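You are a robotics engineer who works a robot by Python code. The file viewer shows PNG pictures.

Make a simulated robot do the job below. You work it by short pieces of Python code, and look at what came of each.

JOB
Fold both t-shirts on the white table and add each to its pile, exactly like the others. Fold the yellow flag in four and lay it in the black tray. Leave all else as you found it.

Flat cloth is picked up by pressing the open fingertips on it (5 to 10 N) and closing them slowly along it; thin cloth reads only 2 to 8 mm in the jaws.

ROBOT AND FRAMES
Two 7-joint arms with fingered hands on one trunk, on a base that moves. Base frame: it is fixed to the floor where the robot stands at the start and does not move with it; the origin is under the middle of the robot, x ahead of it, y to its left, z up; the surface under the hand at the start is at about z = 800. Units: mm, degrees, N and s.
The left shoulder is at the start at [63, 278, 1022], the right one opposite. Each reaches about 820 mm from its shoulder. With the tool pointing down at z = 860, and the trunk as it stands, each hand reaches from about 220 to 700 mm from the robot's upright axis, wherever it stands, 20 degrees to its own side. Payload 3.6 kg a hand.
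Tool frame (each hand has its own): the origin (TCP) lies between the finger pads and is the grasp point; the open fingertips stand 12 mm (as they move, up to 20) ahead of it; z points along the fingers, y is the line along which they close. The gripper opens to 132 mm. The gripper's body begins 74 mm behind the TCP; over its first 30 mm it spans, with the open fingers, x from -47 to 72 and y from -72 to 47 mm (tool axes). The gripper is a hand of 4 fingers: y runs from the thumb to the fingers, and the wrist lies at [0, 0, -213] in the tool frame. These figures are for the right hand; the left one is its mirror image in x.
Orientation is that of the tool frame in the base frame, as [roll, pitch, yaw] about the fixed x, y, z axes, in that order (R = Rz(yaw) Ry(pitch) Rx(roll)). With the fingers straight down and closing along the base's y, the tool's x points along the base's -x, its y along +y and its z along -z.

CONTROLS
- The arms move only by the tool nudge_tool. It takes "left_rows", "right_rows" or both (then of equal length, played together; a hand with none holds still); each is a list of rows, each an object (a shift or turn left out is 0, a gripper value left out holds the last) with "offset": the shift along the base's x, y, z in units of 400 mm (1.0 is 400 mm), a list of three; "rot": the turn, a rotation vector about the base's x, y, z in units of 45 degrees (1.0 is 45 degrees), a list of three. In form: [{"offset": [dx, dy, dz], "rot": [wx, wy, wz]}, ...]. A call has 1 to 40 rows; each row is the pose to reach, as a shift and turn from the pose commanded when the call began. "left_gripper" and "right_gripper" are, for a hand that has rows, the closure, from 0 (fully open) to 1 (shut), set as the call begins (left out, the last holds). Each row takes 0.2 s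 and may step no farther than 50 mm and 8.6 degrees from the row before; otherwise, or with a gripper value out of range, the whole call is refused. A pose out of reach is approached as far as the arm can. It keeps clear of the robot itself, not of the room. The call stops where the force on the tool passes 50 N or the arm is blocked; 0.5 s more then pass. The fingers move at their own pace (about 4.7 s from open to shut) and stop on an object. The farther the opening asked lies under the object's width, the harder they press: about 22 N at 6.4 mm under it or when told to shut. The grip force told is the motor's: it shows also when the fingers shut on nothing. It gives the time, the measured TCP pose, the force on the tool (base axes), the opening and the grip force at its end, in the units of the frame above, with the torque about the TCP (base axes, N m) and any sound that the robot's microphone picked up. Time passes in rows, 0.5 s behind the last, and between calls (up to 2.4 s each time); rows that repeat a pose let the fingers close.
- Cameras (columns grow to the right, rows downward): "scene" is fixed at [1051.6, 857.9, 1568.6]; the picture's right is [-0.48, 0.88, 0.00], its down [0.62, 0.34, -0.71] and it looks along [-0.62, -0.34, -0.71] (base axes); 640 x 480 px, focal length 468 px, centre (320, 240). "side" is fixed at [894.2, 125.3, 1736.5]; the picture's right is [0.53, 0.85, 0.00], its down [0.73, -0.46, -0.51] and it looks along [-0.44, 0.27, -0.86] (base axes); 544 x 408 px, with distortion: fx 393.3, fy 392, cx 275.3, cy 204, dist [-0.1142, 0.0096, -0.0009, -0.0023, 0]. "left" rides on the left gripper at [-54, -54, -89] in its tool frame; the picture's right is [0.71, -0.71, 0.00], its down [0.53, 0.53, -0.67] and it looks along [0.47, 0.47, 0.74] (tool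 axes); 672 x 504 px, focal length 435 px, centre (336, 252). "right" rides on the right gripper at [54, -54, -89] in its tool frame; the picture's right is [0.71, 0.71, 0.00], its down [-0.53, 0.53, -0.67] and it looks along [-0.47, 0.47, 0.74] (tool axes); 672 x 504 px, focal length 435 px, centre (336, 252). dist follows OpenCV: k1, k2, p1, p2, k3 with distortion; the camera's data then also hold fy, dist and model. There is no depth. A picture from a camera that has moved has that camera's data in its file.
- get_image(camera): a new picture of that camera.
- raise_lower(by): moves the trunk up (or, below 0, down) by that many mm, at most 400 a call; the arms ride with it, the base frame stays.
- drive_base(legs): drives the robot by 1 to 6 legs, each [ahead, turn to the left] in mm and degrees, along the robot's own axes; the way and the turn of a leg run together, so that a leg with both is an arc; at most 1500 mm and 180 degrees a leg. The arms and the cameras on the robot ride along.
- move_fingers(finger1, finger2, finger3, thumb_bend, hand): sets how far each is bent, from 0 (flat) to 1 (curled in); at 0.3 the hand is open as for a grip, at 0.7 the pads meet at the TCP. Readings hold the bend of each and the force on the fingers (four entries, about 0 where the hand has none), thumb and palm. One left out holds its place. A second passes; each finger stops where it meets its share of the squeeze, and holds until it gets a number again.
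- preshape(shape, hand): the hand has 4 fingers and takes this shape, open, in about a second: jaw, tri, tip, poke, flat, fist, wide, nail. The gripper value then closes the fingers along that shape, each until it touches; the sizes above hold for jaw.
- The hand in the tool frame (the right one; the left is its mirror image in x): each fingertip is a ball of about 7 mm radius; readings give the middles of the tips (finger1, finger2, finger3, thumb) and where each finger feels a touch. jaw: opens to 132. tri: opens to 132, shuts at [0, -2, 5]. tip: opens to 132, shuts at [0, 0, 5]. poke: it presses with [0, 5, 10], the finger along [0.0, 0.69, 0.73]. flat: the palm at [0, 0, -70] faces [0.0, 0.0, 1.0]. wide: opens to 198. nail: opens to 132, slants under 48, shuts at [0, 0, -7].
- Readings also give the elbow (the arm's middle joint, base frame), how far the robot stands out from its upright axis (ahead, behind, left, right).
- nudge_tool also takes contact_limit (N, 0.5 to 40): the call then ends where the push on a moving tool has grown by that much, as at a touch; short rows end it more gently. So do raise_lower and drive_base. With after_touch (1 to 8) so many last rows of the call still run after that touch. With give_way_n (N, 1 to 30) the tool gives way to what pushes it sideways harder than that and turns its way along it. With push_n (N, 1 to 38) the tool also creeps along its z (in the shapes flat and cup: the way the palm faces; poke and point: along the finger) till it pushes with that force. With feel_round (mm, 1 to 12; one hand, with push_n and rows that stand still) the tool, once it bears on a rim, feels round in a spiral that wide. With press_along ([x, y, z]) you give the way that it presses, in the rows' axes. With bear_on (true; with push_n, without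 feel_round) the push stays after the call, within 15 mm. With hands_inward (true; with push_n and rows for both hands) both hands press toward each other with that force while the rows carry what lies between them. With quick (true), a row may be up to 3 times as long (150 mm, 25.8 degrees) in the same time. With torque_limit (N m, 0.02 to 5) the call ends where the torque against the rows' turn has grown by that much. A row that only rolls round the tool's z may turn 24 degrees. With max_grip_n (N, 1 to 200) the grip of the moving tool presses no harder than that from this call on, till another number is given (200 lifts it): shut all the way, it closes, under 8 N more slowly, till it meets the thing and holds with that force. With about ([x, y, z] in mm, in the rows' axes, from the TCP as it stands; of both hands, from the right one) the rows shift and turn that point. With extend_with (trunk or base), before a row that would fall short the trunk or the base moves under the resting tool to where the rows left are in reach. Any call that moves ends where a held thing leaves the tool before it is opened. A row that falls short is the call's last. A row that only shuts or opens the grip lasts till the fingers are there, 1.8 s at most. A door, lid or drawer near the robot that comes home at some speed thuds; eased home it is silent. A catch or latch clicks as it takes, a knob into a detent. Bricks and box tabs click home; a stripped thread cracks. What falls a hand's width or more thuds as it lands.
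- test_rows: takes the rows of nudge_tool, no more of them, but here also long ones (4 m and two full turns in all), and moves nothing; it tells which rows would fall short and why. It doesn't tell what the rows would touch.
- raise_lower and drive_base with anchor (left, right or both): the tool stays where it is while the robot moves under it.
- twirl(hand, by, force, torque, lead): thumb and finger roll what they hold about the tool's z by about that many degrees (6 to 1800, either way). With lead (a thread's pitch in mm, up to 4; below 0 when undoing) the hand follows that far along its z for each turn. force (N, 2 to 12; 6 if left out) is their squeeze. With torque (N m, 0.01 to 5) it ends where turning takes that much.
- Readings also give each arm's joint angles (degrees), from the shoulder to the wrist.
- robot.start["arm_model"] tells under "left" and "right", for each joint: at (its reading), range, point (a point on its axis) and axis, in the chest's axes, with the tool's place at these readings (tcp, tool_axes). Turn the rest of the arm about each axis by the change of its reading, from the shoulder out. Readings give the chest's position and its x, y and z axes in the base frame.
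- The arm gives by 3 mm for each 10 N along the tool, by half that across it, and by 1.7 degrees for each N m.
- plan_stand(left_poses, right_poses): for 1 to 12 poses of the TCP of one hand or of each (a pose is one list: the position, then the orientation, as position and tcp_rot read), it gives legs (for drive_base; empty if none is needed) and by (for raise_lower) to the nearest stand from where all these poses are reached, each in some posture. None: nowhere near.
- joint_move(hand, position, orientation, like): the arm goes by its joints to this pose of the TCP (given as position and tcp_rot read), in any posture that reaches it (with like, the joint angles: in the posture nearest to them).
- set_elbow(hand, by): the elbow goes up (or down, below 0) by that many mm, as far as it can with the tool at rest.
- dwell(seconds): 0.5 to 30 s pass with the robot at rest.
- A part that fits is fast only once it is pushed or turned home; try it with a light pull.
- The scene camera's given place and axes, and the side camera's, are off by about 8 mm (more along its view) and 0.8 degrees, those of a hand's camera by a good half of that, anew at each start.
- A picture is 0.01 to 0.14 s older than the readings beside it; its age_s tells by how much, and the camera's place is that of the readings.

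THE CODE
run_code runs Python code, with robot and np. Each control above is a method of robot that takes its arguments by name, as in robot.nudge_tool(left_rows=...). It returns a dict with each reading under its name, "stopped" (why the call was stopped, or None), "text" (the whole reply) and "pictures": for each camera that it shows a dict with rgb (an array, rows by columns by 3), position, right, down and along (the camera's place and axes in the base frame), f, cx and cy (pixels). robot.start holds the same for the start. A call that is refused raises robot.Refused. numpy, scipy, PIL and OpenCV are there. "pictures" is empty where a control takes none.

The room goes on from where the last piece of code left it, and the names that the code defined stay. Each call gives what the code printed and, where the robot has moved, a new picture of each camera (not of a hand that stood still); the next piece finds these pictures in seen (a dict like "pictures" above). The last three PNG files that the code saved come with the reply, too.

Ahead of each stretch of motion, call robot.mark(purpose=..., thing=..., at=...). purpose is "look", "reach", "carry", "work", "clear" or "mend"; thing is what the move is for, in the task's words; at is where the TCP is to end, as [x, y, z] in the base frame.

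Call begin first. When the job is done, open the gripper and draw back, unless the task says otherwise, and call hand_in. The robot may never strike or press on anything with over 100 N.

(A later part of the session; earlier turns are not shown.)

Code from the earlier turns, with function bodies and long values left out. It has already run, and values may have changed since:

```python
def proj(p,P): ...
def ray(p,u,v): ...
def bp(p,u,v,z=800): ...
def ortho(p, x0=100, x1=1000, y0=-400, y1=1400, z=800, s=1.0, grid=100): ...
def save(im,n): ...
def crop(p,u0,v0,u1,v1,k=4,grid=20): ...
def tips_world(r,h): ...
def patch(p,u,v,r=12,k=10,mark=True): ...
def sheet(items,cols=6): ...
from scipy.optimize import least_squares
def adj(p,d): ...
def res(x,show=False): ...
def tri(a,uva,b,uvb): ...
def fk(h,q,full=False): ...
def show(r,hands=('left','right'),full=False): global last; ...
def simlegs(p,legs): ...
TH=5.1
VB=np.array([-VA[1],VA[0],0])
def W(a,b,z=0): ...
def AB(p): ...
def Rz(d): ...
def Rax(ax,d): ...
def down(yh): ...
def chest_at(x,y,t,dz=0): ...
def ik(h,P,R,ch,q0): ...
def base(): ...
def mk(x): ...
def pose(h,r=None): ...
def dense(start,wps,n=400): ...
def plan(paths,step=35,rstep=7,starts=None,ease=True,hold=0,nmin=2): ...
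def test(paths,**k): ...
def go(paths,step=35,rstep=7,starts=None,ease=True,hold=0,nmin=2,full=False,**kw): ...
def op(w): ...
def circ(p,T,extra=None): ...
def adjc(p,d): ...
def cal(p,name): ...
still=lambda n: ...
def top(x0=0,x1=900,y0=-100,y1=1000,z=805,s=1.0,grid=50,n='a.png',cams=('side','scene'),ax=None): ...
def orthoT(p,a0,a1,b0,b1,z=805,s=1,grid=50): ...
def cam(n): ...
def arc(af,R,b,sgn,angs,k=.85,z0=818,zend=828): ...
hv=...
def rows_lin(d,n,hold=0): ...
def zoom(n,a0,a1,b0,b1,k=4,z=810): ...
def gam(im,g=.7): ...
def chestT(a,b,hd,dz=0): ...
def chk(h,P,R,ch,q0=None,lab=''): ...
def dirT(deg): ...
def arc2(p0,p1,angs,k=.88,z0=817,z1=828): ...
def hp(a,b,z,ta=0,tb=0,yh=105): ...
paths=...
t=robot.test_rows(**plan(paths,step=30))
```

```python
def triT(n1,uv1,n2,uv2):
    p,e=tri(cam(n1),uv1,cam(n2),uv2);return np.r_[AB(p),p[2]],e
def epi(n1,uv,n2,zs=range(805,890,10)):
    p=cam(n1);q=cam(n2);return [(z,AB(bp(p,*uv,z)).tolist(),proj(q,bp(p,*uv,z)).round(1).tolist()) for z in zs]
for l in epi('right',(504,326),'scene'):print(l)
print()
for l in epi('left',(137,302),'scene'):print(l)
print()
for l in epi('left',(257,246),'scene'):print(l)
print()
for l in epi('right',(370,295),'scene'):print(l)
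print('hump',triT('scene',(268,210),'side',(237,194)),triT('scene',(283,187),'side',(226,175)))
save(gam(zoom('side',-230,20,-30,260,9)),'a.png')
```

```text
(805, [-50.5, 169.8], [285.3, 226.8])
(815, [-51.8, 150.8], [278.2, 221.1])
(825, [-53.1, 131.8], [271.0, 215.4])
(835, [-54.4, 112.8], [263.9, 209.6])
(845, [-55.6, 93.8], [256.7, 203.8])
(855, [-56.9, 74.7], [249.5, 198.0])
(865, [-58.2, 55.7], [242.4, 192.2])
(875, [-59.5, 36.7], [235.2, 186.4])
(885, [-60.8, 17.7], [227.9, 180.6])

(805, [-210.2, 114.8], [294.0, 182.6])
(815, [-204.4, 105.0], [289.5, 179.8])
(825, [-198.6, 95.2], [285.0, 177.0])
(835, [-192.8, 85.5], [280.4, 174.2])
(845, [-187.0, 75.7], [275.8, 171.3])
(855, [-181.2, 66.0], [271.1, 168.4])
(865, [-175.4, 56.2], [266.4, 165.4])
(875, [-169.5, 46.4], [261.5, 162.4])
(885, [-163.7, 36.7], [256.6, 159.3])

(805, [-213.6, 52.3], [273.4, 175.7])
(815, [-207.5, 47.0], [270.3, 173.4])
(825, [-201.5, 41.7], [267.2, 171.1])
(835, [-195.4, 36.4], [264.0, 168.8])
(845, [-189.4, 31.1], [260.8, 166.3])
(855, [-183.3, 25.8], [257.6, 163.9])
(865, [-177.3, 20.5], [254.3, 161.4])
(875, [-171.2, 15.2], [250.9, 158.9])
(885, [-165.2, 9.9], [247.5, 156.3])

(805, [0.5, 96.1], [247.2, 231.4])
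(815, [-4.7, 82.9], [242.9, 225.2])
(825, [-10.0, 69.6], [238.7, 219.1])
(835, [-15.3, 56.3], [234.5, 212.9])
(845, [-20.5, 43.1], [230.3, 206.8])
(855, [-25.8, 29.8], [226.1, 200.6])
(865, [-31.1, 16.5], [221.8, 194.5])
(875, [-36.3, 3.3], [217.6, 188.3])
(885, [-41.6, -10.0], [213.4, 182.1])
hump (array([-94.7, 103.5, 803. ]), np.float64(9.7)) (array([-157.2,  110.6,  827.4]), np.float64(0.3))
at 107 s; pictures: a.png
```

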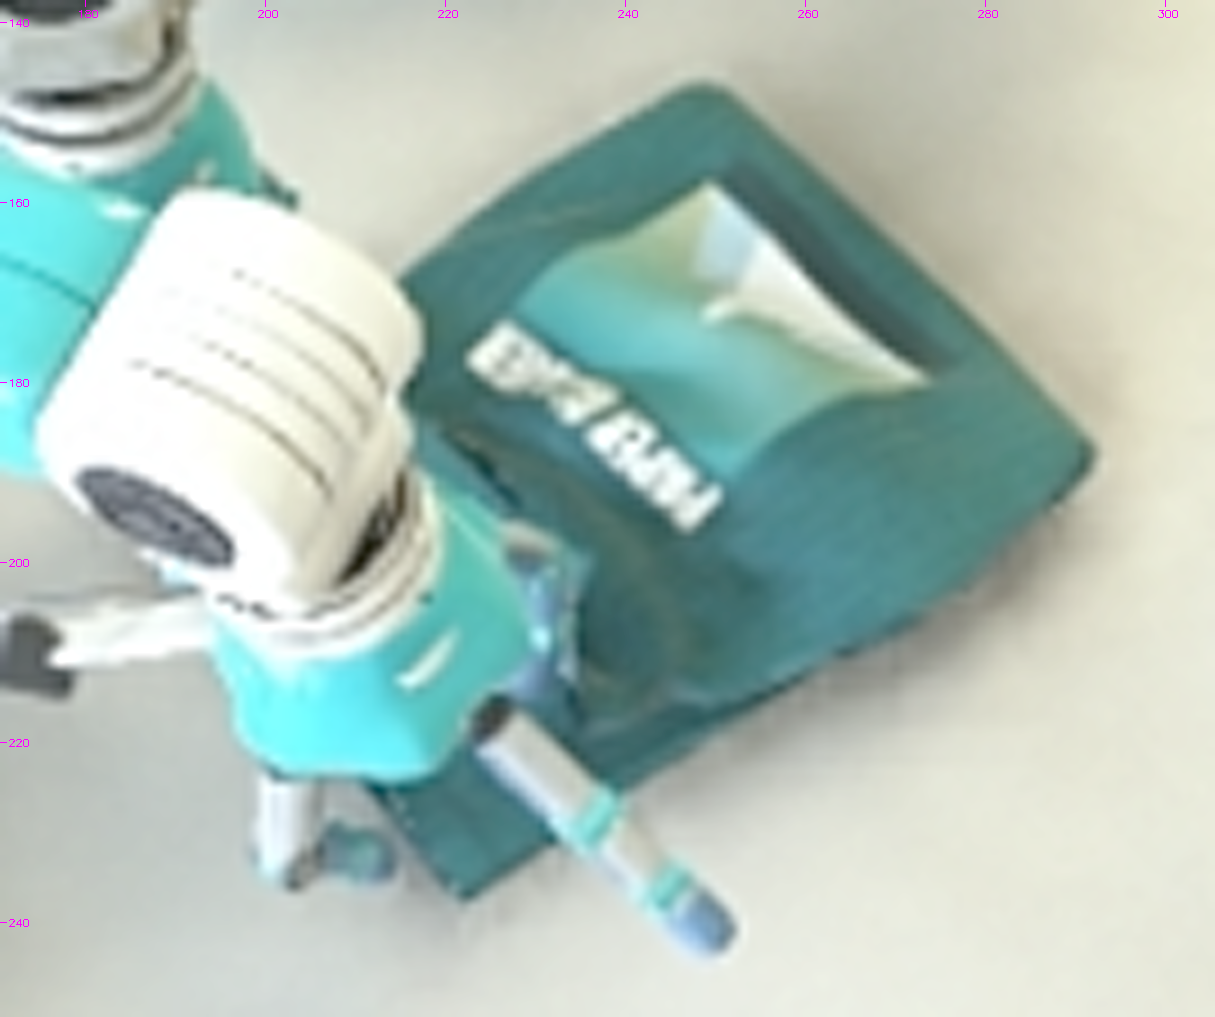

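```python
robot.mark(purpose='mend',thing='green t-shirt',at=W(-178,50,842).round().tolist())
paths={'left':[hp(-187,15,878,0),hp(-179,50,876,4),hp(-178,51,841,4)],'right':[hp(-27,14,878,8),hp(-32,56,876,6),hp(-33,56,840,6)]}
t=robot.test_rows(**plan(paths,step=16));print(t['text'])
if t['text'].startswith('every'):
    r=go(paths,step=16,full=True)
    save(gam(zoom('scene',-230,20,-30,260,8)),'a.png')
```

```text
every row is in reach
left fingertips at the last pose, as now bent (base frame): [[352.0, 314.0, 848.0], [254.0, 315.0, 838.0], [179.0, 251.0, 845.0], [277.0, 251.0, 833.0]]
right fingertips at the last pose, as now bent (base frame): [[319.0, 267.0, 848.0], [397.0, 334.0, 839.0], [499.0, 333.0, 853.0], [420.0, 270.0, 832.0]]
t 109.2 stopped None base [-72.5, 496.6, -23.1] chest [-51.2, 490.6, 1012.6]
  left [265.7, 282.9, 840.0] [176.2, 0.7, -160.0] F [-2.8, 0.3, 1.3] w 54.3 gf 0.0
    tips [[-92.2, 0.6, -6.2], [0.2, 33.2, 5.4], [92.3, 0.5, -5.5], [0.1, -34.0, 4.7]] bend [0.09, 0.54, 0.08, 0.54] ff [0.0, 0.0, 0.0, 0.1, 0.0, 0.1] 
    q [115.1, 15.4, -90.5, 82.2, -67.6, 77.9, 38.4] elbow [332.0, 543.1, 1122.1]
  right [409.1, 301.4, 840.1] [174.4, 1.7, -160.0] F [0.3, 0.2, -0.2] w 54.0 gf 0.1
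    tips [[96.9, 0.0, -9.8], [0.0, 33.7, 5.0], [-95.6, 0.4, -9.4], [0.7, -34.3, 5.0]] bend [0.06, 0.54, 0.04, 0.54] ff [0.0, 0.0, 0.1, 0.0, 0.0, 0.1] 
    q [95.4, 21.1, -68.8, 66.1, 93.3, -90.3, -69.1] elbow [173.0, 114.0, 1034.9]
  >> ["left joints allow a turn about the tool's z of: [210.0, -120.0]", "right joints allow a turn about the tool's z of: [240.0, -100.0]"]
at 109 s; pictures: scene, right, left, side, a.png
```

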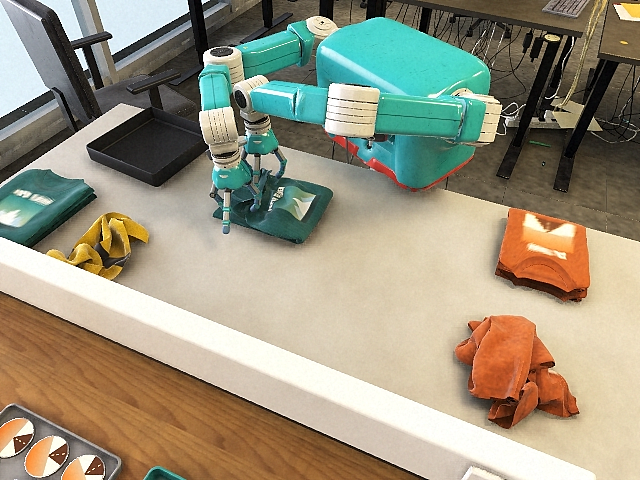

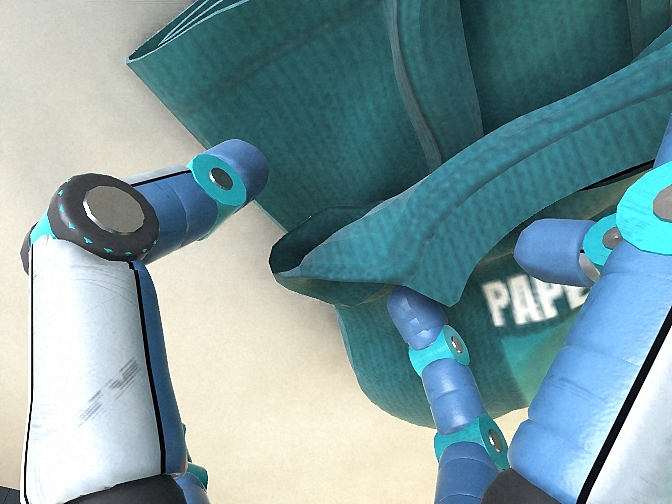

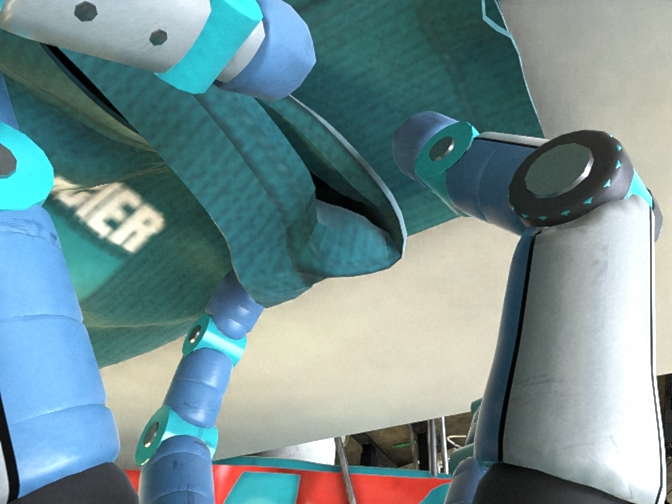

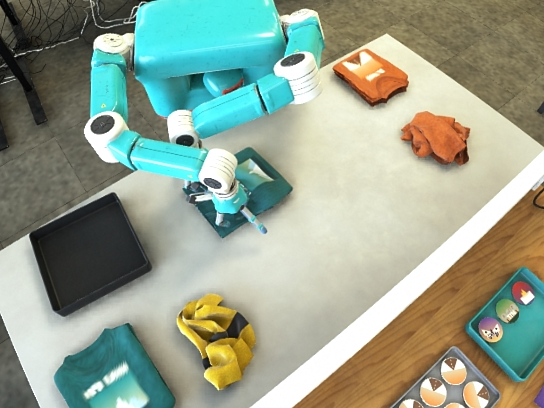

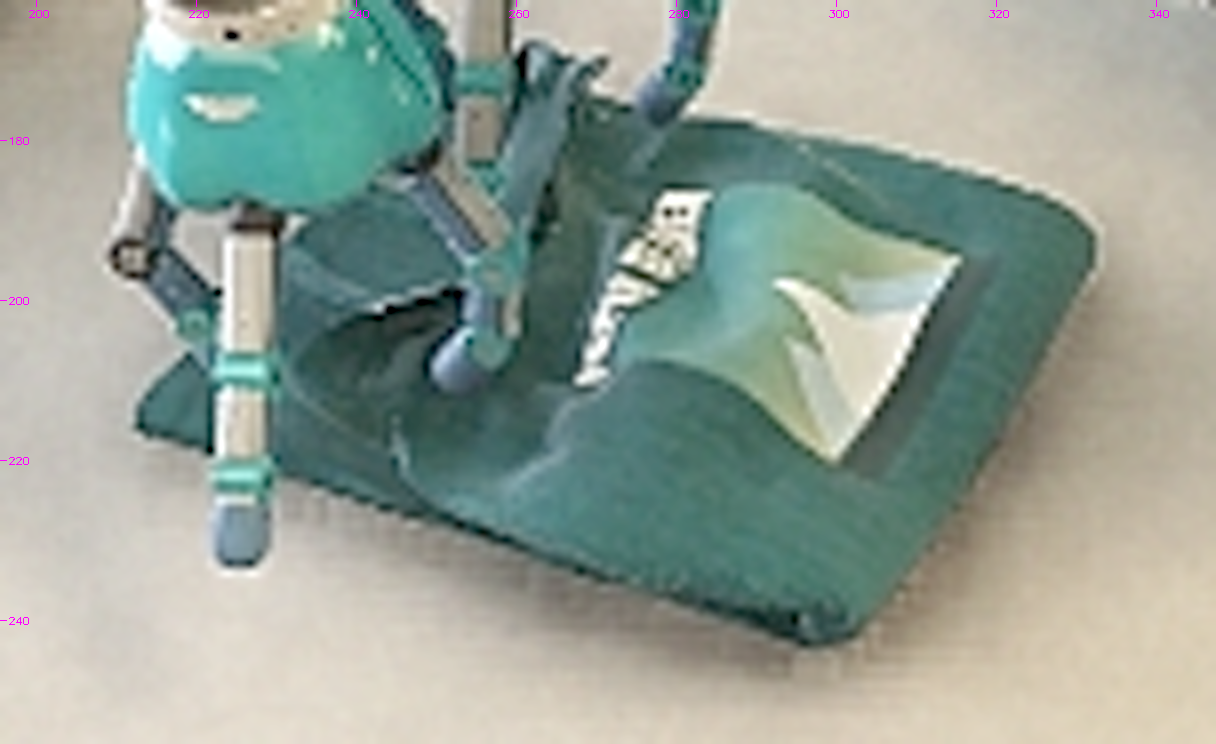

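```python
r=go({'left':[hp(-177,40,841,3)],'right':[hp(-30,44,841,8)]},step=1.4,ease=False,hold=1,left_gripper=1,right_gripper=1)
paths={'left':[hp(-183,24,842,0),hp(-187,14,836,-3)],'right':[hp(-25,28,842,18),hp(-22,17,836,25)]}
t=robot.test_rows(**plan(paths,step=8));print(t['text'])
if t['text'].startswith('every'):
    r=go(paths,step=8,full=True)
    save(gam(zoom('scene',-230,20,-30,260,8)),'b.png');top(-320,100,-100,400,s=1.6,ax='h',z=820)
```

```text
t 111.9 stopped None base [-72.5, 496.6, -23.1] chest [-51.2, 490.6, 1012.5]
  left [267.2, 272.0, 841.8] [177.1, 0.8, -159.9] F [-2.7, 0.8, 1.3] w 0.0 gf 22.3
  right [413.0, 289.1, 841.3] [172.7, 1.8, -160.0] F [0.0, 0.1, -0.1] w 0.0 gf 0.1
  >> ["left joints allow a turn about the tool's z of: [210.0, -100.0]", "right joints allow a turn about the tool's z of: [240.0, -100.0]"]
every row is in reach
left fingertips at the last pose, as now bent (base frame): [[345.0, 277.0, 841.0], [257.0, 251.0, 826.0], [172.0, 214.0, 843.0], [260.0, 242.0, 829.0]]
right fingertips at the last pose, as now bent (base frame): [[333.0, 228.0, 834.0], [420.0, 274.0, 830.0], [514.0, 289.0, 856.0], [424.0, 263.0, 828.0]]
t 113.5 stopped None base [-72.5, 496.6, -23.1] chest [-51.4, 490.4, 1012.6]
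  left [258.8, 245.5, 835.2] [-177.0, -0.7, -159.6] F [-3.2, 0.5, 1.6] w 0.0 gf 21.8
    tips [[-78.4, -0.3, 1.7], [0.6, 7.9, 8.7], [75.3, 0.3, 3.7], [0.5, -2.9, 6.7]] bend [0.24, 0.67, 0.27, 0.7] ff [0.1, 0.0, 0.0, 0.0, 0.0, 0.0] 
    q [114.9, 12.5, -89.9, 79.8, -71.4, 72.1, 40.2] elbow [324.1, 530.9, 1116.0]
  right [423.3, 262.4, 836.3] [155.2, 6.5, -161.2] F [-0.2, 0.2, -0.1] w 0.0 gf 22.6
    tips [[84.8, 0.6, -0.9], [0.2, 8.0, 8.8], [-89.2, -0.5, -3.0], [-0.4, 4.5, 2.6]] bend [0.19, 0.67, 0.13, 0.7] ff [0.0, 0.0, 0.0, 0.1, 0.0, 0.0] 
    q [87.3, 25.4, -59.4, 57.2, 102.3, -88.2, -85.1] elbow [156.9, 80.9, 1001.9]
  >> ["left joints allow a turn about the tool's z of: [210.0, -80.0]", "right joints allow a turn about the tool's z of: [260.0, -80.0]"]
at 114 s; pictures: scene, right, left, side, b.png, a.png
```

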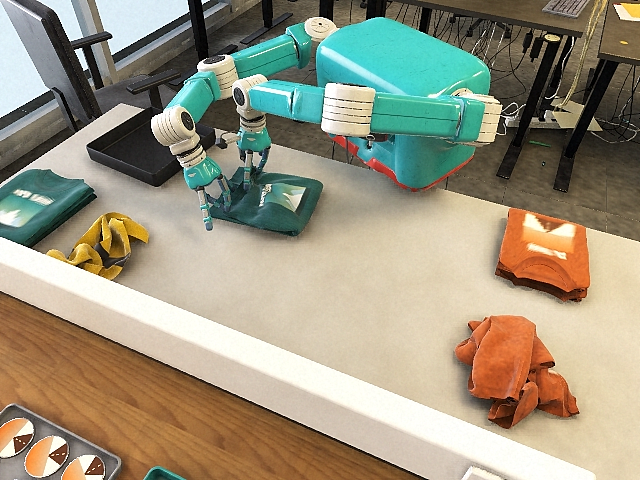

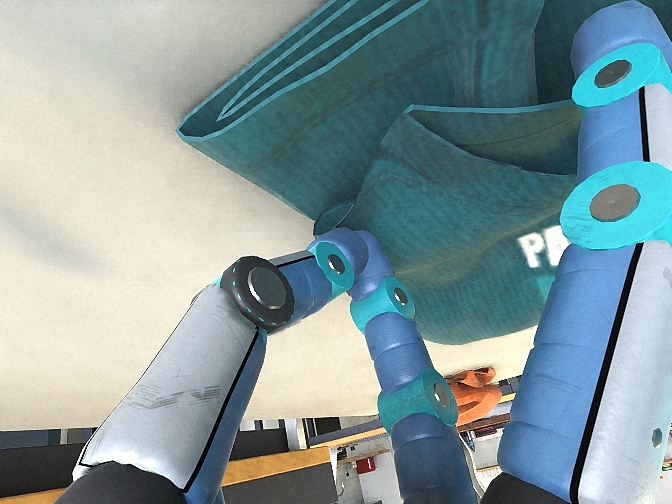

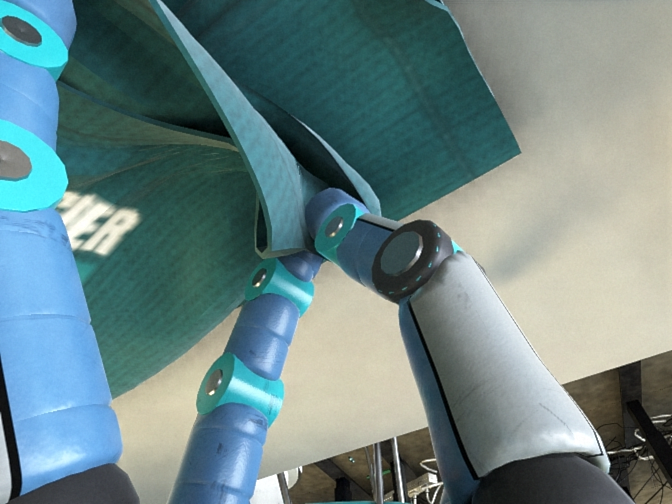

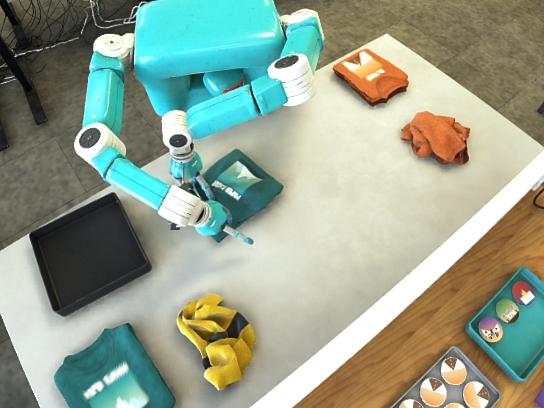

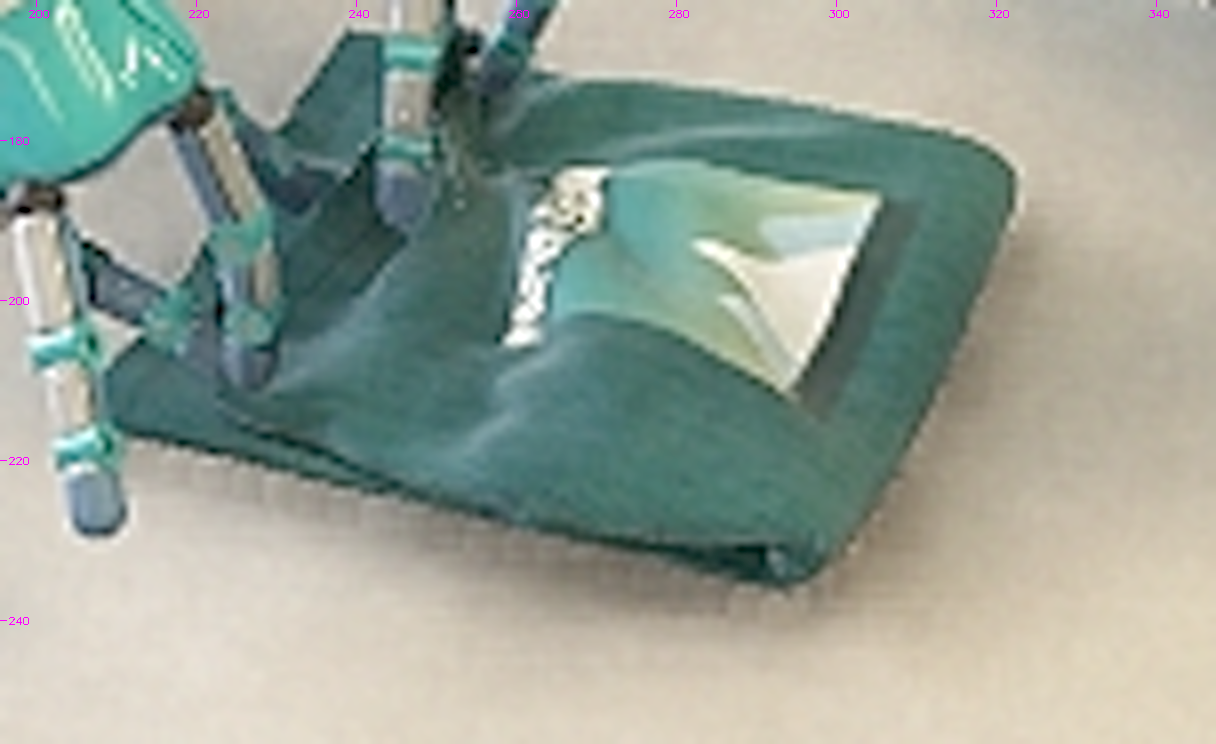

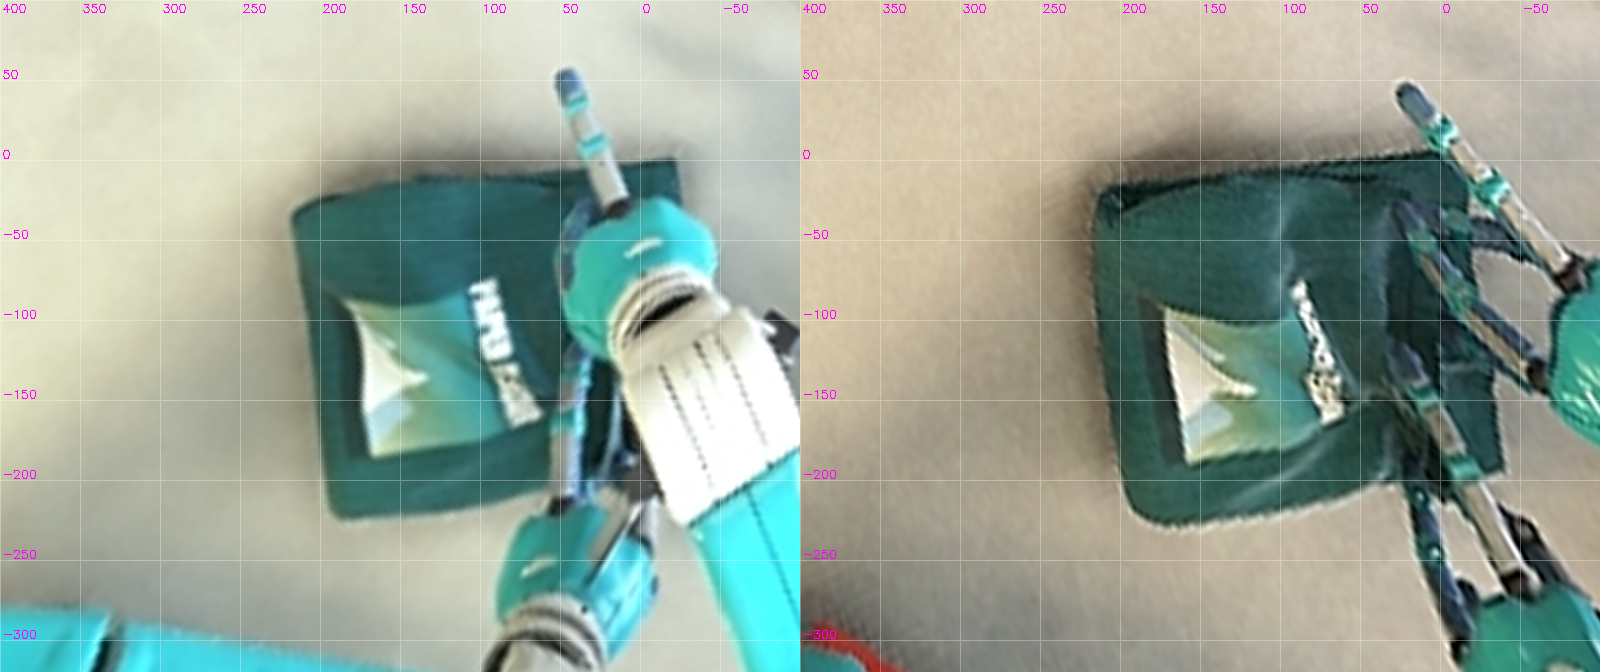

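```python
robot.mark(purpose='clear',thing='green t-shirt',at=W(-184,-15,865).round().tolist())
paths={'left':[hp(-187,-5,834,-6),hp(-186,-18,838,-10),hp(-186,-20,868,-10)],'right':[hp(-22,10,842,18),hp(-20,0,852,10),hp(-18,-8,870,0)]}
t=robot.test_rows(**plan(paths,step=6));print(t['text'])
if t['text'].startswith('every'):
    r=go(paths,step=6,ease=False,left_gripper=op(60),right_gripper=op(60),full=True)
    save(gam(zoom('scene',-230,20,-60,240,8)),'b.png');top(-320,100,-100,400,s=1.6,ax='h',z=820)
    save(np.hstack([gam(orthoT(cam(h),-230,20,-80,120,z=818,s=3,grid=20)) for h in('left','right')]),'c.png')
```

```text
every row is in reach
left fingertips at the last pose, as now bent (base frame): [[334.0, 236.0, 861.0], [262.0, 216.0, 858.0], [193.0, 186.0, 868.0], [265.0, 207.0, 862.0]]
right fingertips at the last pose, as now bent (base frame): [[357.0, 212.0, 867.0], [427.0, 246.0, 861.0], [510.0, 268.0, 870.0], [428.0, 243.0, 867.0]]
t 117.3 stopped None base [-72.5, 496.6, -23.1] chest [-51.2, 490.4, 1012.1]
  left [263.7, 210.9, 868.8] [-170.5, -2.4, -160.2] F [-2.8, 0.4, 0.9] w 60.3 gf 0.1
    tips [[-96.2, -0.1, -9.9], [0.4, 37.0, 4.8], [96.2, 0.1, -8.9], [-0.4, -36.8, 4.8]] bend [0.05, 0.52, 0.06, 0.51] ff [0.0, 0.0, 0.0, 0.1, 0.0, 0.0] 
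    q [116.7, 12.0, -86.9, 75.7, -72.4, 70.0, 38.3] elbow [317.9, 527.9, 1125.0]
  right [430.7, 238.6, 869.0] [-179.8, -0.1, -159.9] F [0.3, -0.1, 0.1] w 58.8 gf 0.1
    tips [[96.2, 0.3, -8.6], [0.2, 36.8, 6.1], [-90.6, 0.2, -4.7], [0.0, -37.2, 6.2]] bend [0.06, 0.52, 0.11, 0.52] ff [0.0, 0.0, 0.0, 0.1, 0.0, 0.0] 
    q [99.4, 23.0, -70.6, 57.7, 92.4, -94.9, -78.0] elbow [170.8, 112.0, 1059.0]
  >> ["left joints allow a turn about the tool's z of: [210.0, -80.0]", "right joints allow a turn about the tool's z of: [250.0, -90.0]"]
at 117 s; pictures: scene, right, left, side, b.png, a.png, c.png
```

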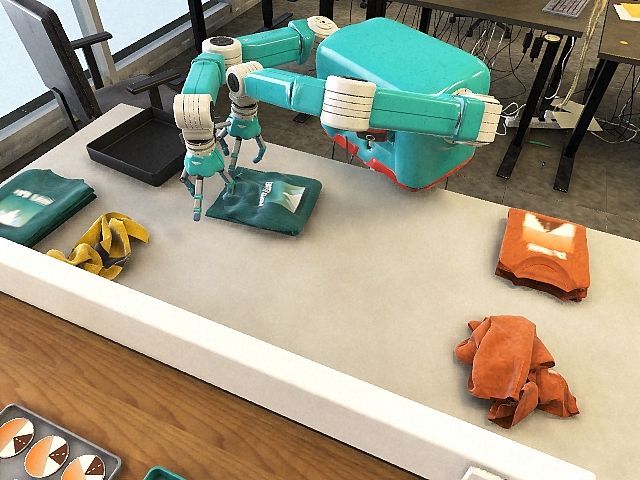

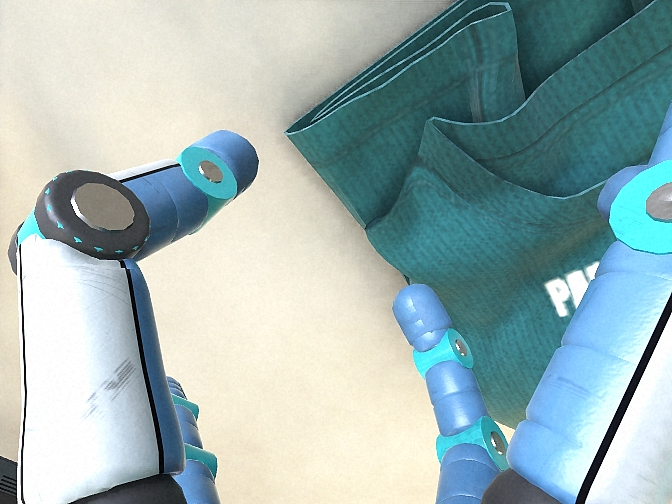

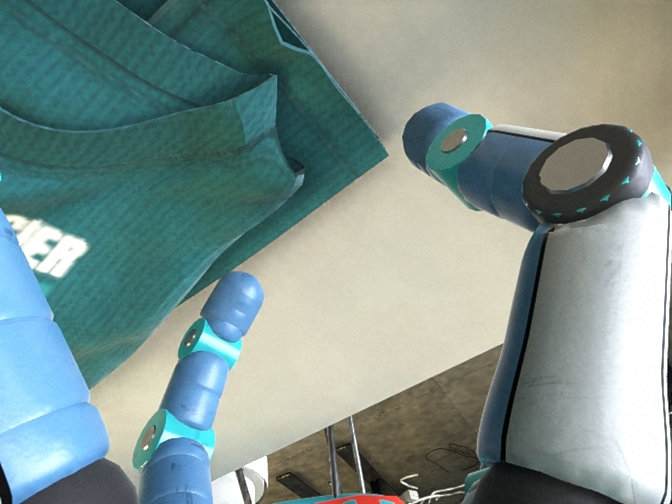

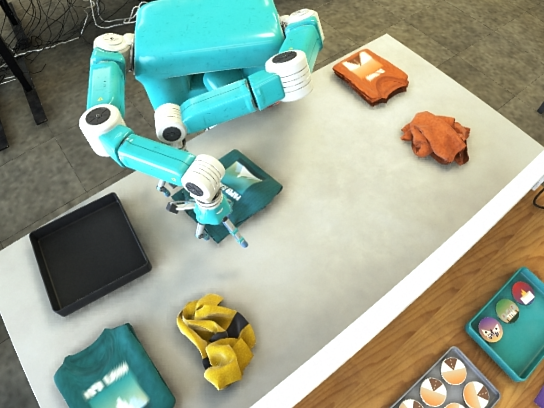

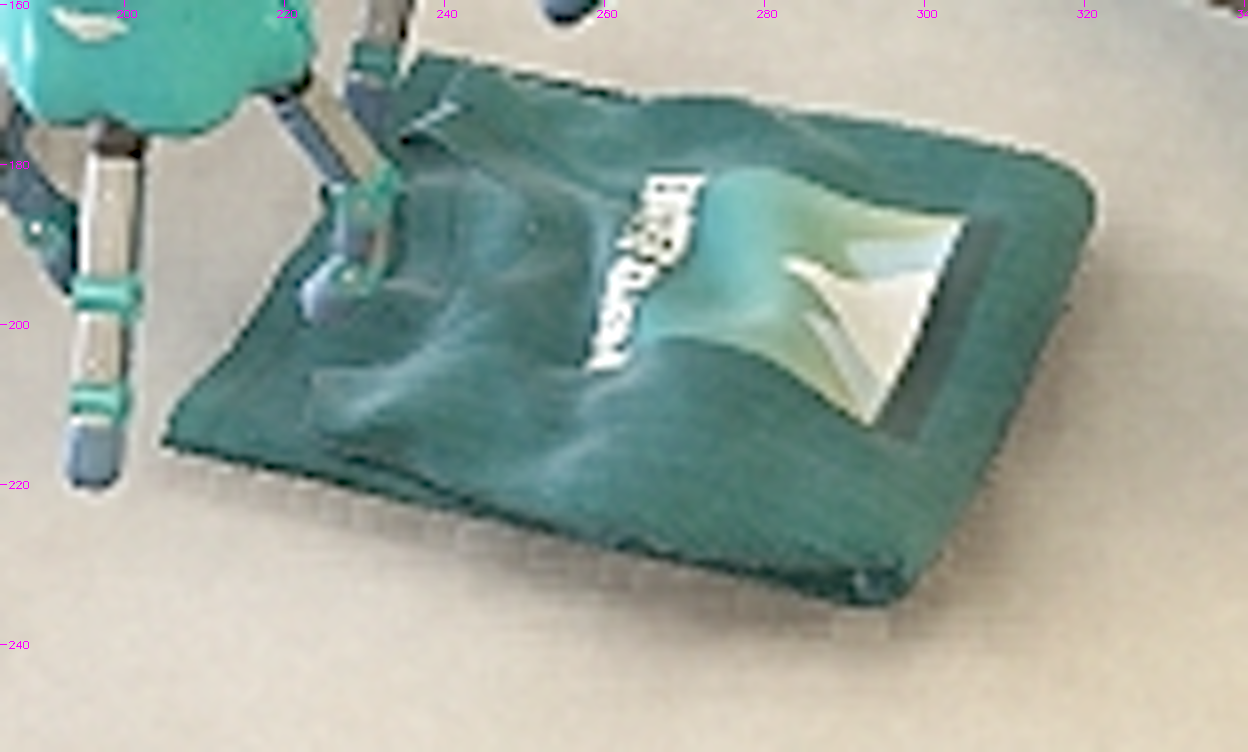

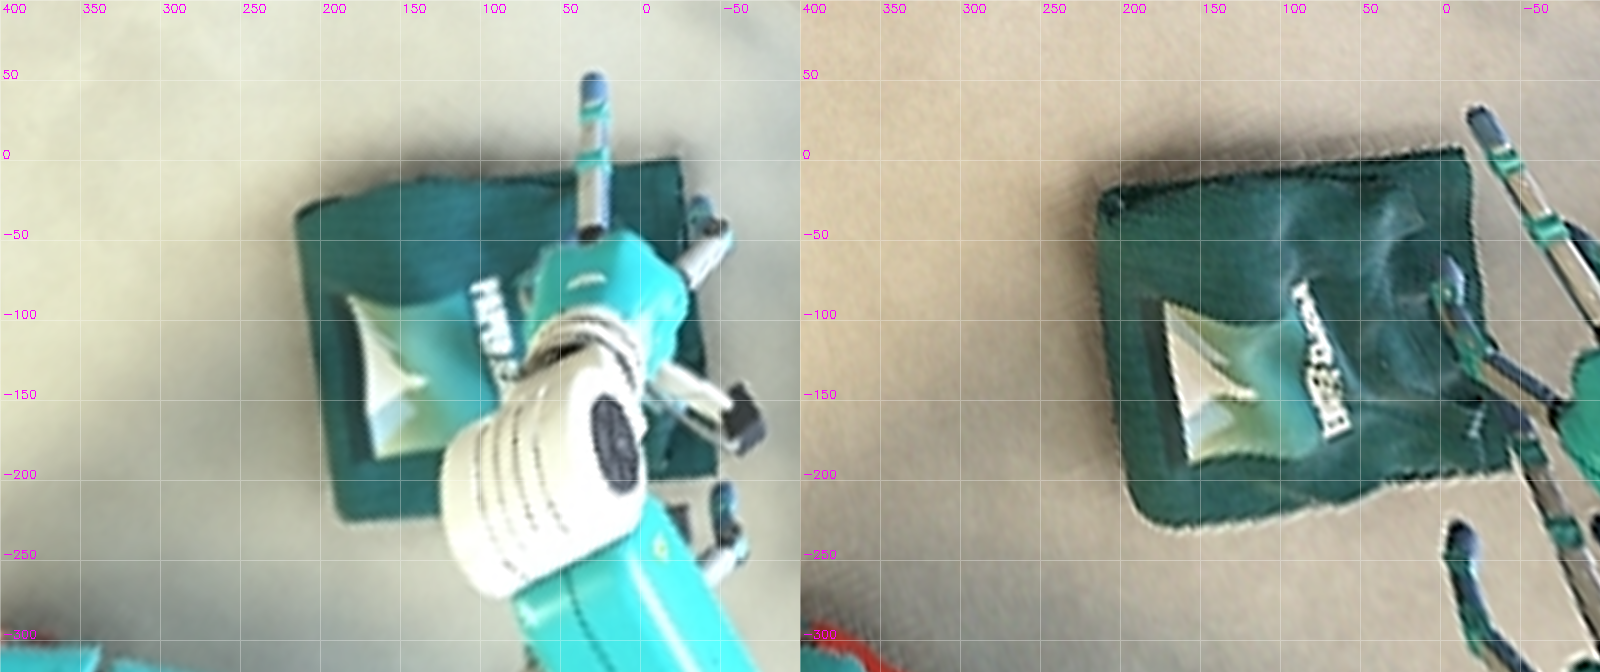

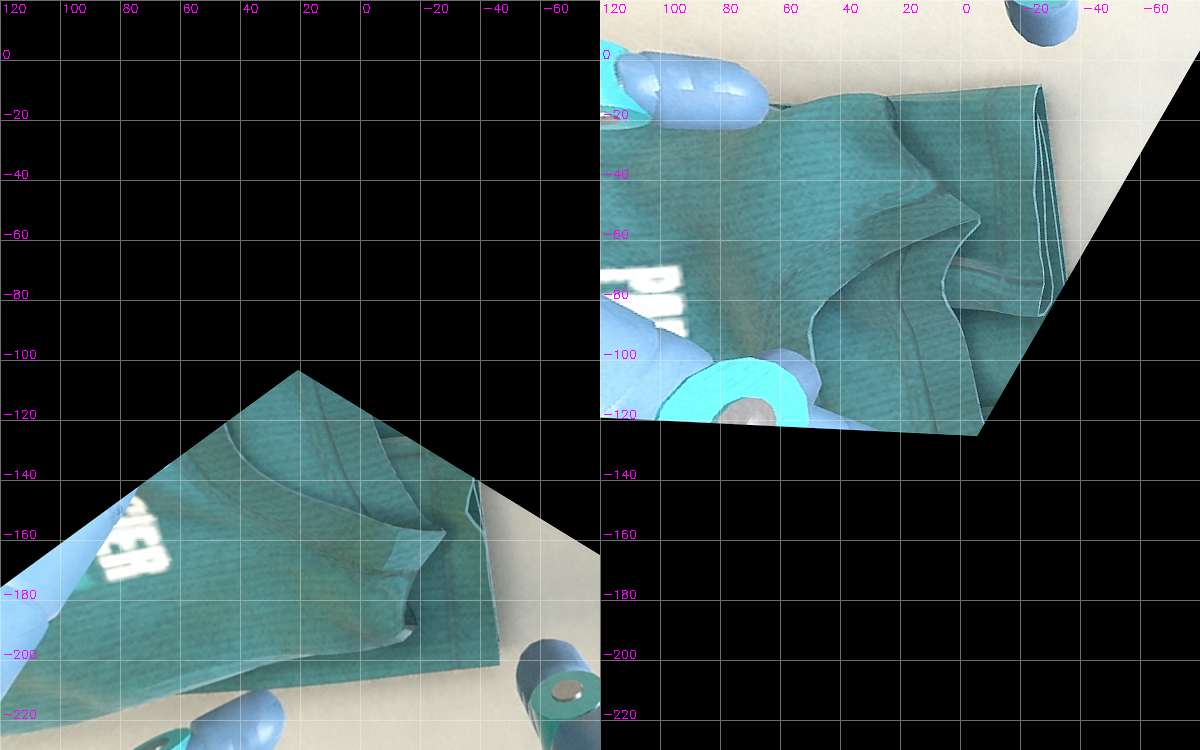

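```python
robot.mark(purpose='reach',thing='green t-shirt',at=W(-174,-14,822).round().tolist())
paths={'left':[hp(-176,-15,850,-2,0,115),hp(-174,-14,832,0,0,118)],'right':[hp(-23,9,850,1,0,115),hp(-24,12,832,2,0,118)]}
t=robot.test_rows(**plan(paths,step=12));print(t['text'])
if t['text'].startswith('every'):
    r=go(paths,step=12,left_gripper=op(46),right_gripper=op(46),full=True);hv(z=815,r_=70,s=4.5)
```

```text
left hand would fall short: row 3, 4 (row 3: the arm would meet the robot's body; short by 11.0 mm and 5.0 degrees; the last pose is in reach with the trunk moved by -50.0 mm; with extend_with the robot looks for a place from which the rows are in reach)
right hand would fall short: row 3, 4 (row 3: the arm would meet the other arm; short by 9.0 mm and 3.0 degrees; another posture of the arm reaches the last pose; with extend_with the robot looks for a place from which the rows are in reach)
left fingertips at the last pose, as now bent (base frame): [[356.0, 271.0, 842.0], [255.0, 250.0, 827.0], [194.0, 167.0, 841.0], [295.0, 188.0, 827.0]]
right fingertips at the last pose, as now bent (base frame): [[341.0, 205.0, 840.0], [401.0, 289.0, 828.0], [496.0, 307.0, 838.0], [441.0, 227.0, 825.0]]
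at 117 s; pictures: scene, side
```

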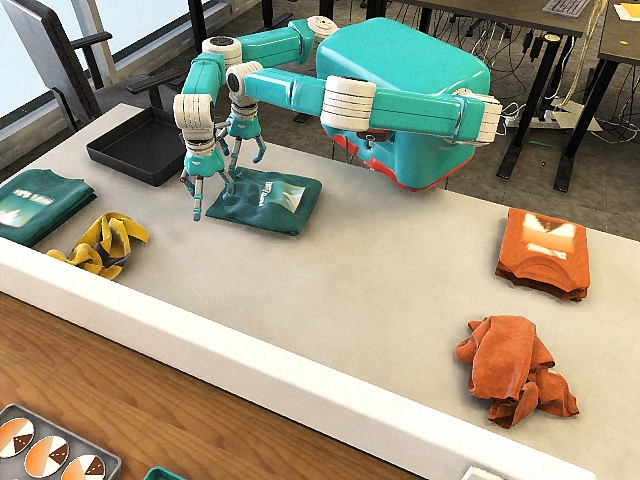

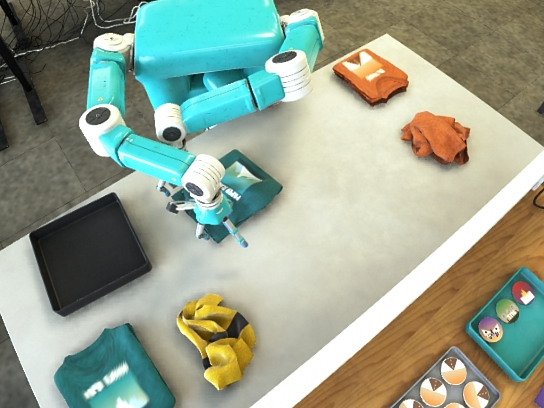

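```python
def baseT(): b=base();return np.r_[AB(b),b[2]-TH]
def simT(p,legs,d=49):
    p=np.array(p,float);u=lambda t:np.array([np.cos(np.radians(t)),np.sin(np.radians(t))])
    q=simlegs(np.r_[p[:2]+d*u(p[2]),p[2]],legs);return np.r_[q[:2]-d*u(q[2]),q[2]]
for hd in(15,25,35):
    ch=chestT(-475,-230,hd,80);chk('left',W(-174,-14,819),down(TH+118),ch,lab=hd);chk('right',W(-24,12,819),down(TH+118),ch,lab=hd)
for hd in(-5,-15):
    ch=chestT(-475,-230,hd,80)
    for a,z,tb in((240,1050,-55),(150,1010,-35),(50,860,-10)):
        chk('left',W(a,-333,z),Rax(VB,tb)@down(TH+20),ch,[90,40,-70,90,-90,90,-100],lab=(hd,a));chk('right',W(a,-485,z),Rax(VB,tb)@down(TH+20),ch,[90,40,-70,90,90,-90,0],lab=(hd,a))
b0=baseT();print(b0)
def mk(x): return [[-150,60],[-100,85-b0[2]-60],[-x[0],0],[60,-60],[x[1],0]]
s=least_squares(lambda x:simT(b0,mk(x))[:2]-[-475,-230],[500,200]);legs=np.round(mk(s.x),1).tolist();print(legs)
for i in range(1,6):print(simT(b0,legs[:i]).round())
```

```text
15 left [ 103.   47. -104.  126.  -94.   61.   21.] err 0.0 elbow [-233.  232.] 1172 wrist [-174.  -14.] 1032
15 right [ 96.  -7. -76.  36.  87. -83. -42.] err 0.3 elbow [-120. -259.] 1067 wrist [-24.  12.] 1032
25 left [ 103.   36. -100.  116.  -89.   63.   11.] err 0.0 elbow [-277.  223.] 1162 wrist [-174.  -14.] 1032
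25 right [ 90.  12. -77.  62.  85. -84. -26.] err 0.0 elbow [ -43. -275.] 1066 wrist [-24.  12.] 1032
35 left [104.  25. -97. 105. -86.  65.   1.] err 0.0 elbow [-320.  206.] 1150 wrist [-174.  -14.] 1032
35 right [ 86.  29. -76.  80.  84. -84. -15.] err 0.0 elbow [  14. -273.] 1066 wrist [-24.  12.] 1032
(-5, 240) left [ 109.    7.  -78.   39. -128.   66.  -91.] err 0.2 elbow [-107. -101.] 1156 wrist [  66. -333.] 1172
(-5, 240) right [ 90.  48. -64.  78.  50. -60.  33.] err 0.0 elbow [-158. -663.] 1128 wrist [  66. -485.] 1172
(-5, 150) left [ 108.   12.  -75.   55. -113.   81.  -88.] err 0.1 elbow [-96. -72.] 1165 wrist [  28. -333.] 1184
(-5, 150) right [ 91.  54. -65.  89.  69. -76.  32.] err 0.0 elbow [-175. -687.] 1142 wrist [  28. -485.] 1184
(-5, 50) left [  95.   10.  -76.   62. -101.   84.  -84.] err 0.0 elbow [-88. -62.] 1090 wrist [  13. -333.] 1070
(-5, 50) right [ 81.  53. -71.  95.  79. -80.  34.] err 0.2 elbow [-181. -699.] 1089 wrist [  13. -485.] 1070
(-15, 240) left [ 105.   27.  -79.   64. -132.   77.  -80.] err 0.1 elbow [-42. -64.] 1166 wrist [  66. -333.] 1172
(-15, 240) right [ 96.  29. -65.  58.  54. -54.  23.] err 0.0 elbow [-187. -619.] 1130 wrist [  66. -485.] 1172
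(-15, 150) left [ 104.   29.  -76.   75. -114.   87.  -78.] err 0.1 elbow [-40. -52.] 1169 wrist [  28. -333.] 1184
(-15, 150) right [ 96.  37. -67.  73.  69. -72.  24.] err 0.0 elbow [-203. -654.] 1141 wrist [  28. -485.] 1184
(-15, 50) left [  91.   26.  -76.   80. -102.   85.  -73.] err 0.2 elbow [-33. -48.] 1091 wrist [  13. -333.] 1070
(-15, 50) right [ 86.  37. -72.  80.  80. -81.  26.] err 0.0 elbow [-210. -669.] 1084 wrist [  13. -485.] 1070
[-495.3  293.8  -28.2]
[[-150.0, 60.0], [-100.0, 53.2], [-549.7, 0.0], [60.0, -60.0], [254.1, 0.0]]
[-637.  240.   32.]
[-650.  135.   85.]
[-698. -412.   85.]
[-705. -337.   25.]
[-475. -230.   25.]
at 117 s; pictures: none, as the robot has not moved
```

```python
def mk(x): return [[-150,60],[-70,53],[-x[0],0],[50,-75],[x[1],17]]
s=least_squares(lambda x:simT(b0,mk(x))[:2]-[-490,-225],[500,200]);legs=np.round(mk(s.x),1).tolist();print(legs)
for i in range(1,6):print(simT(b0,legs[:i]).round())
robot.mark(purpose='reach',thing='green t-shirt',at=W(-174,-14,900).round().tolist())
r=show(robot.raise_lower(by=80));print(r['chest axes'])
r=show(robot.drive_base(legs=legs[:4]));print(baseT())
```

```text
[[-150.0, 60.0], [-70.0, 53.0], [-513.9, 0.0], [50.0, -75.0], [210.9, 17.0]]
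[-637.  240.   32.]
[-635.  160.   85.]
[-682. -352.   85.]
[-694. -277.   10.]
[-490. -225.   27.]
t 118.9 stopped None base [-72.5, 496.6, -23.1] chest [-60.6, 494.5, 1091.1]
  left [264.3, 211.2, 947.3] [-170.5, -2.4, -160.2] F [-2.7, 0.4, 1.2] w 60.3 gf 0.0
  right [430.3, 238.3, 947.8] [-179.9, -0.3, -159.9] F [0.1, -0.3, 0.0] w 58.8 gf 0.2
[[0.9189, -0.3907, -0.054], [0.3912, 0.9203, 0.0], [0.0497, -0.0212, 0.9985]]
t 131.7 stopped None base [-205.7, -56.8, 14.8] chest [-195.9, -52.3, 1090.0]
  left [234.4, -76.7, 948.5] [-170.4, -2.5, -122.7] F [-2.3, -1.7, 0.9] w 60.3 gf 0.0
  right [348.6, 47.7, 949.0] [-180.0, 0.0, -122.1] F [0.2, 0.0, 0.3] w 58.8 gf 0.0
[-677.2 -245.6    9.7]
at 132 s; pictures: scene, right, left, side
```

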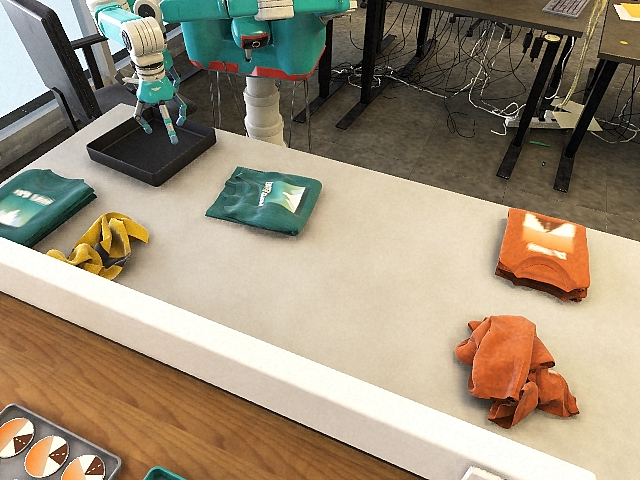

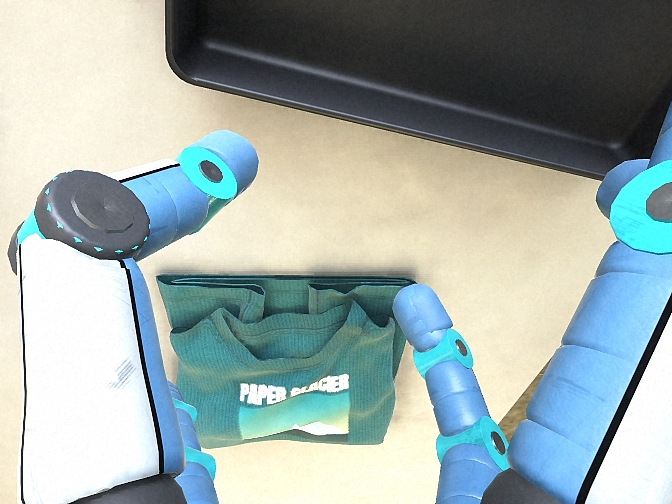

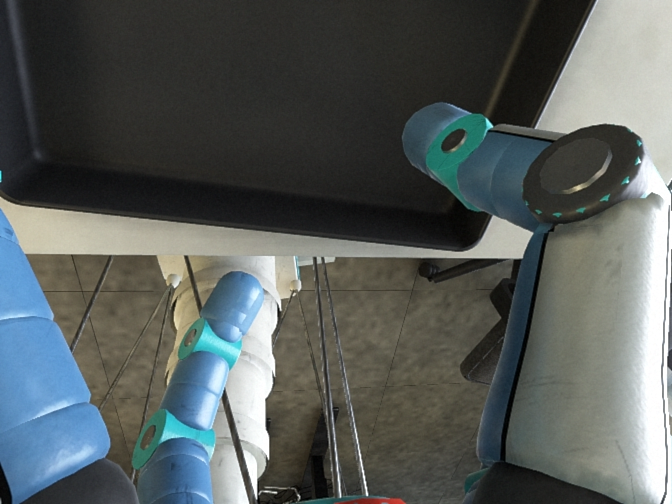

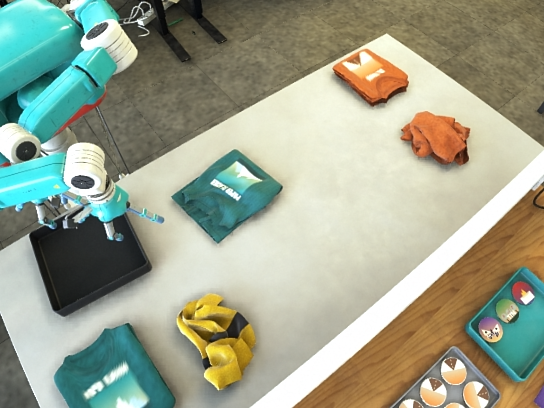

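```python
b0=baseT()
def mk(x): return [[x[0],x[1]],[50,28-b0[2]-x[1]]]
s=least_squares(lambda x:simT(b0,mk(x))[:2]-[-480,-238],[150,0]);legs=np.round(mk(s.x),1).tolist();print(legs)
r=show(robot.drive_base(legs=legs));print(baseT())
robot.mark(purpose='reach',thing='green t-shirt',at=W(-174,-14,835).round().tolist())
paths={'left':[hp(-178,-40,900,0,0,122),hp(-174,-14,836,2,0,118)],'right':[hp(-15,-5,900,0,0,122),hp(-24,12,836,3,0,118)]}
t=robot.test_rows(**plan(paths,step=28));print(t['text'])
if t['text'].startswith('every'):
    r=go(paths,step=28,left_gripper=op(46),right_gripper=op(46),full=True);hv(z=815,r_=70,s=4.5)
```

```text
[[144.7, -10.8], [50.0, 29.1]]
t 134.8 stopped None base [-9.0, -29.6, 33.3] chest [2.8, -27.4, 1090.2]
  left [418.0, 86.9, 948.7] [-170.4, -2.5, -104.2] F [-2.0, -2.2, 1.1] w 60.3 gf 0.1
  right [487.4, 240.5, 948.9] [-179.9, 0.0, -103.6] F [0.1, 0.5, -0.1] w 58.8 gf 0.0
[-478.9 -236.    28.2]
every row is in reach
left fingertips at the last pose, as now bent (base frame): [[355.0, 270.0, 848.0], [254.0, 249.0, 832.0], [194.0, 165.0, 843.0], [295.0, 187.0, 830.0]]
right fingertips at the last pose, as now bent (base frame): [[341.0, 205.0, 843.0], [401.0, 289.0, 832.0], [498.0, 307.0, 845.0], [442.0, 227.0, 829.0]]
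t 137.9 stopped None base [-9.0, -29.6, 33.3] chest [2.3, -27.5, 1090.3]
  left [274.5, 218.3, 836.0] [178.5, 0.9, -146.8] F [-0.1, -0.2, 0.4] w 45.6 gf 0.1
    tips [[-96.9, -0.3, -9.3], [-0.8, 28.6, 4.8], [94.9, -0.2, -8.0], [-0.3, -30.0, 4.7]] bend [0.05, 0.56, 0.06, 0.56] ff [0.0, 0.1, 0.1, 0.1, 0.0, 0.0] 
    q [96.8, 33.6, -92.4, 109.4, -89.1, 72.0, 4.2] elbow [115.1, 434.1, 1146.1]
  right [421.2, 257.5, 836.5] [177.2, 1.3, -146.9] F [-0.3, 0.2, -0.2] w 46.5 gf 0.0
    tips [[96.2, 0.3, -8.6], [-0.5, 29.5, 4.2], [-95.7, -0.4, -8.7], [0.4, -30.2, 4.9]] bend [0.06, 0.56, 0.06, 0.56] ff [0.1, 0.0, 0.0, 0.0, 0.0, 0.1] 
    q [82.4, 14.7, -65.9, 64.2, 77.0, -88.4, -26.3] elbow [428.0, -44.0, 1050.0]
  >> ["left joints allow a turn about the tool's z of: [170.0, -170.0]", "right joints allow a turn about the tool's z of: [220.0, -140.0]"]
at 138 s; pictures: scene, right, left, side, b.png
```

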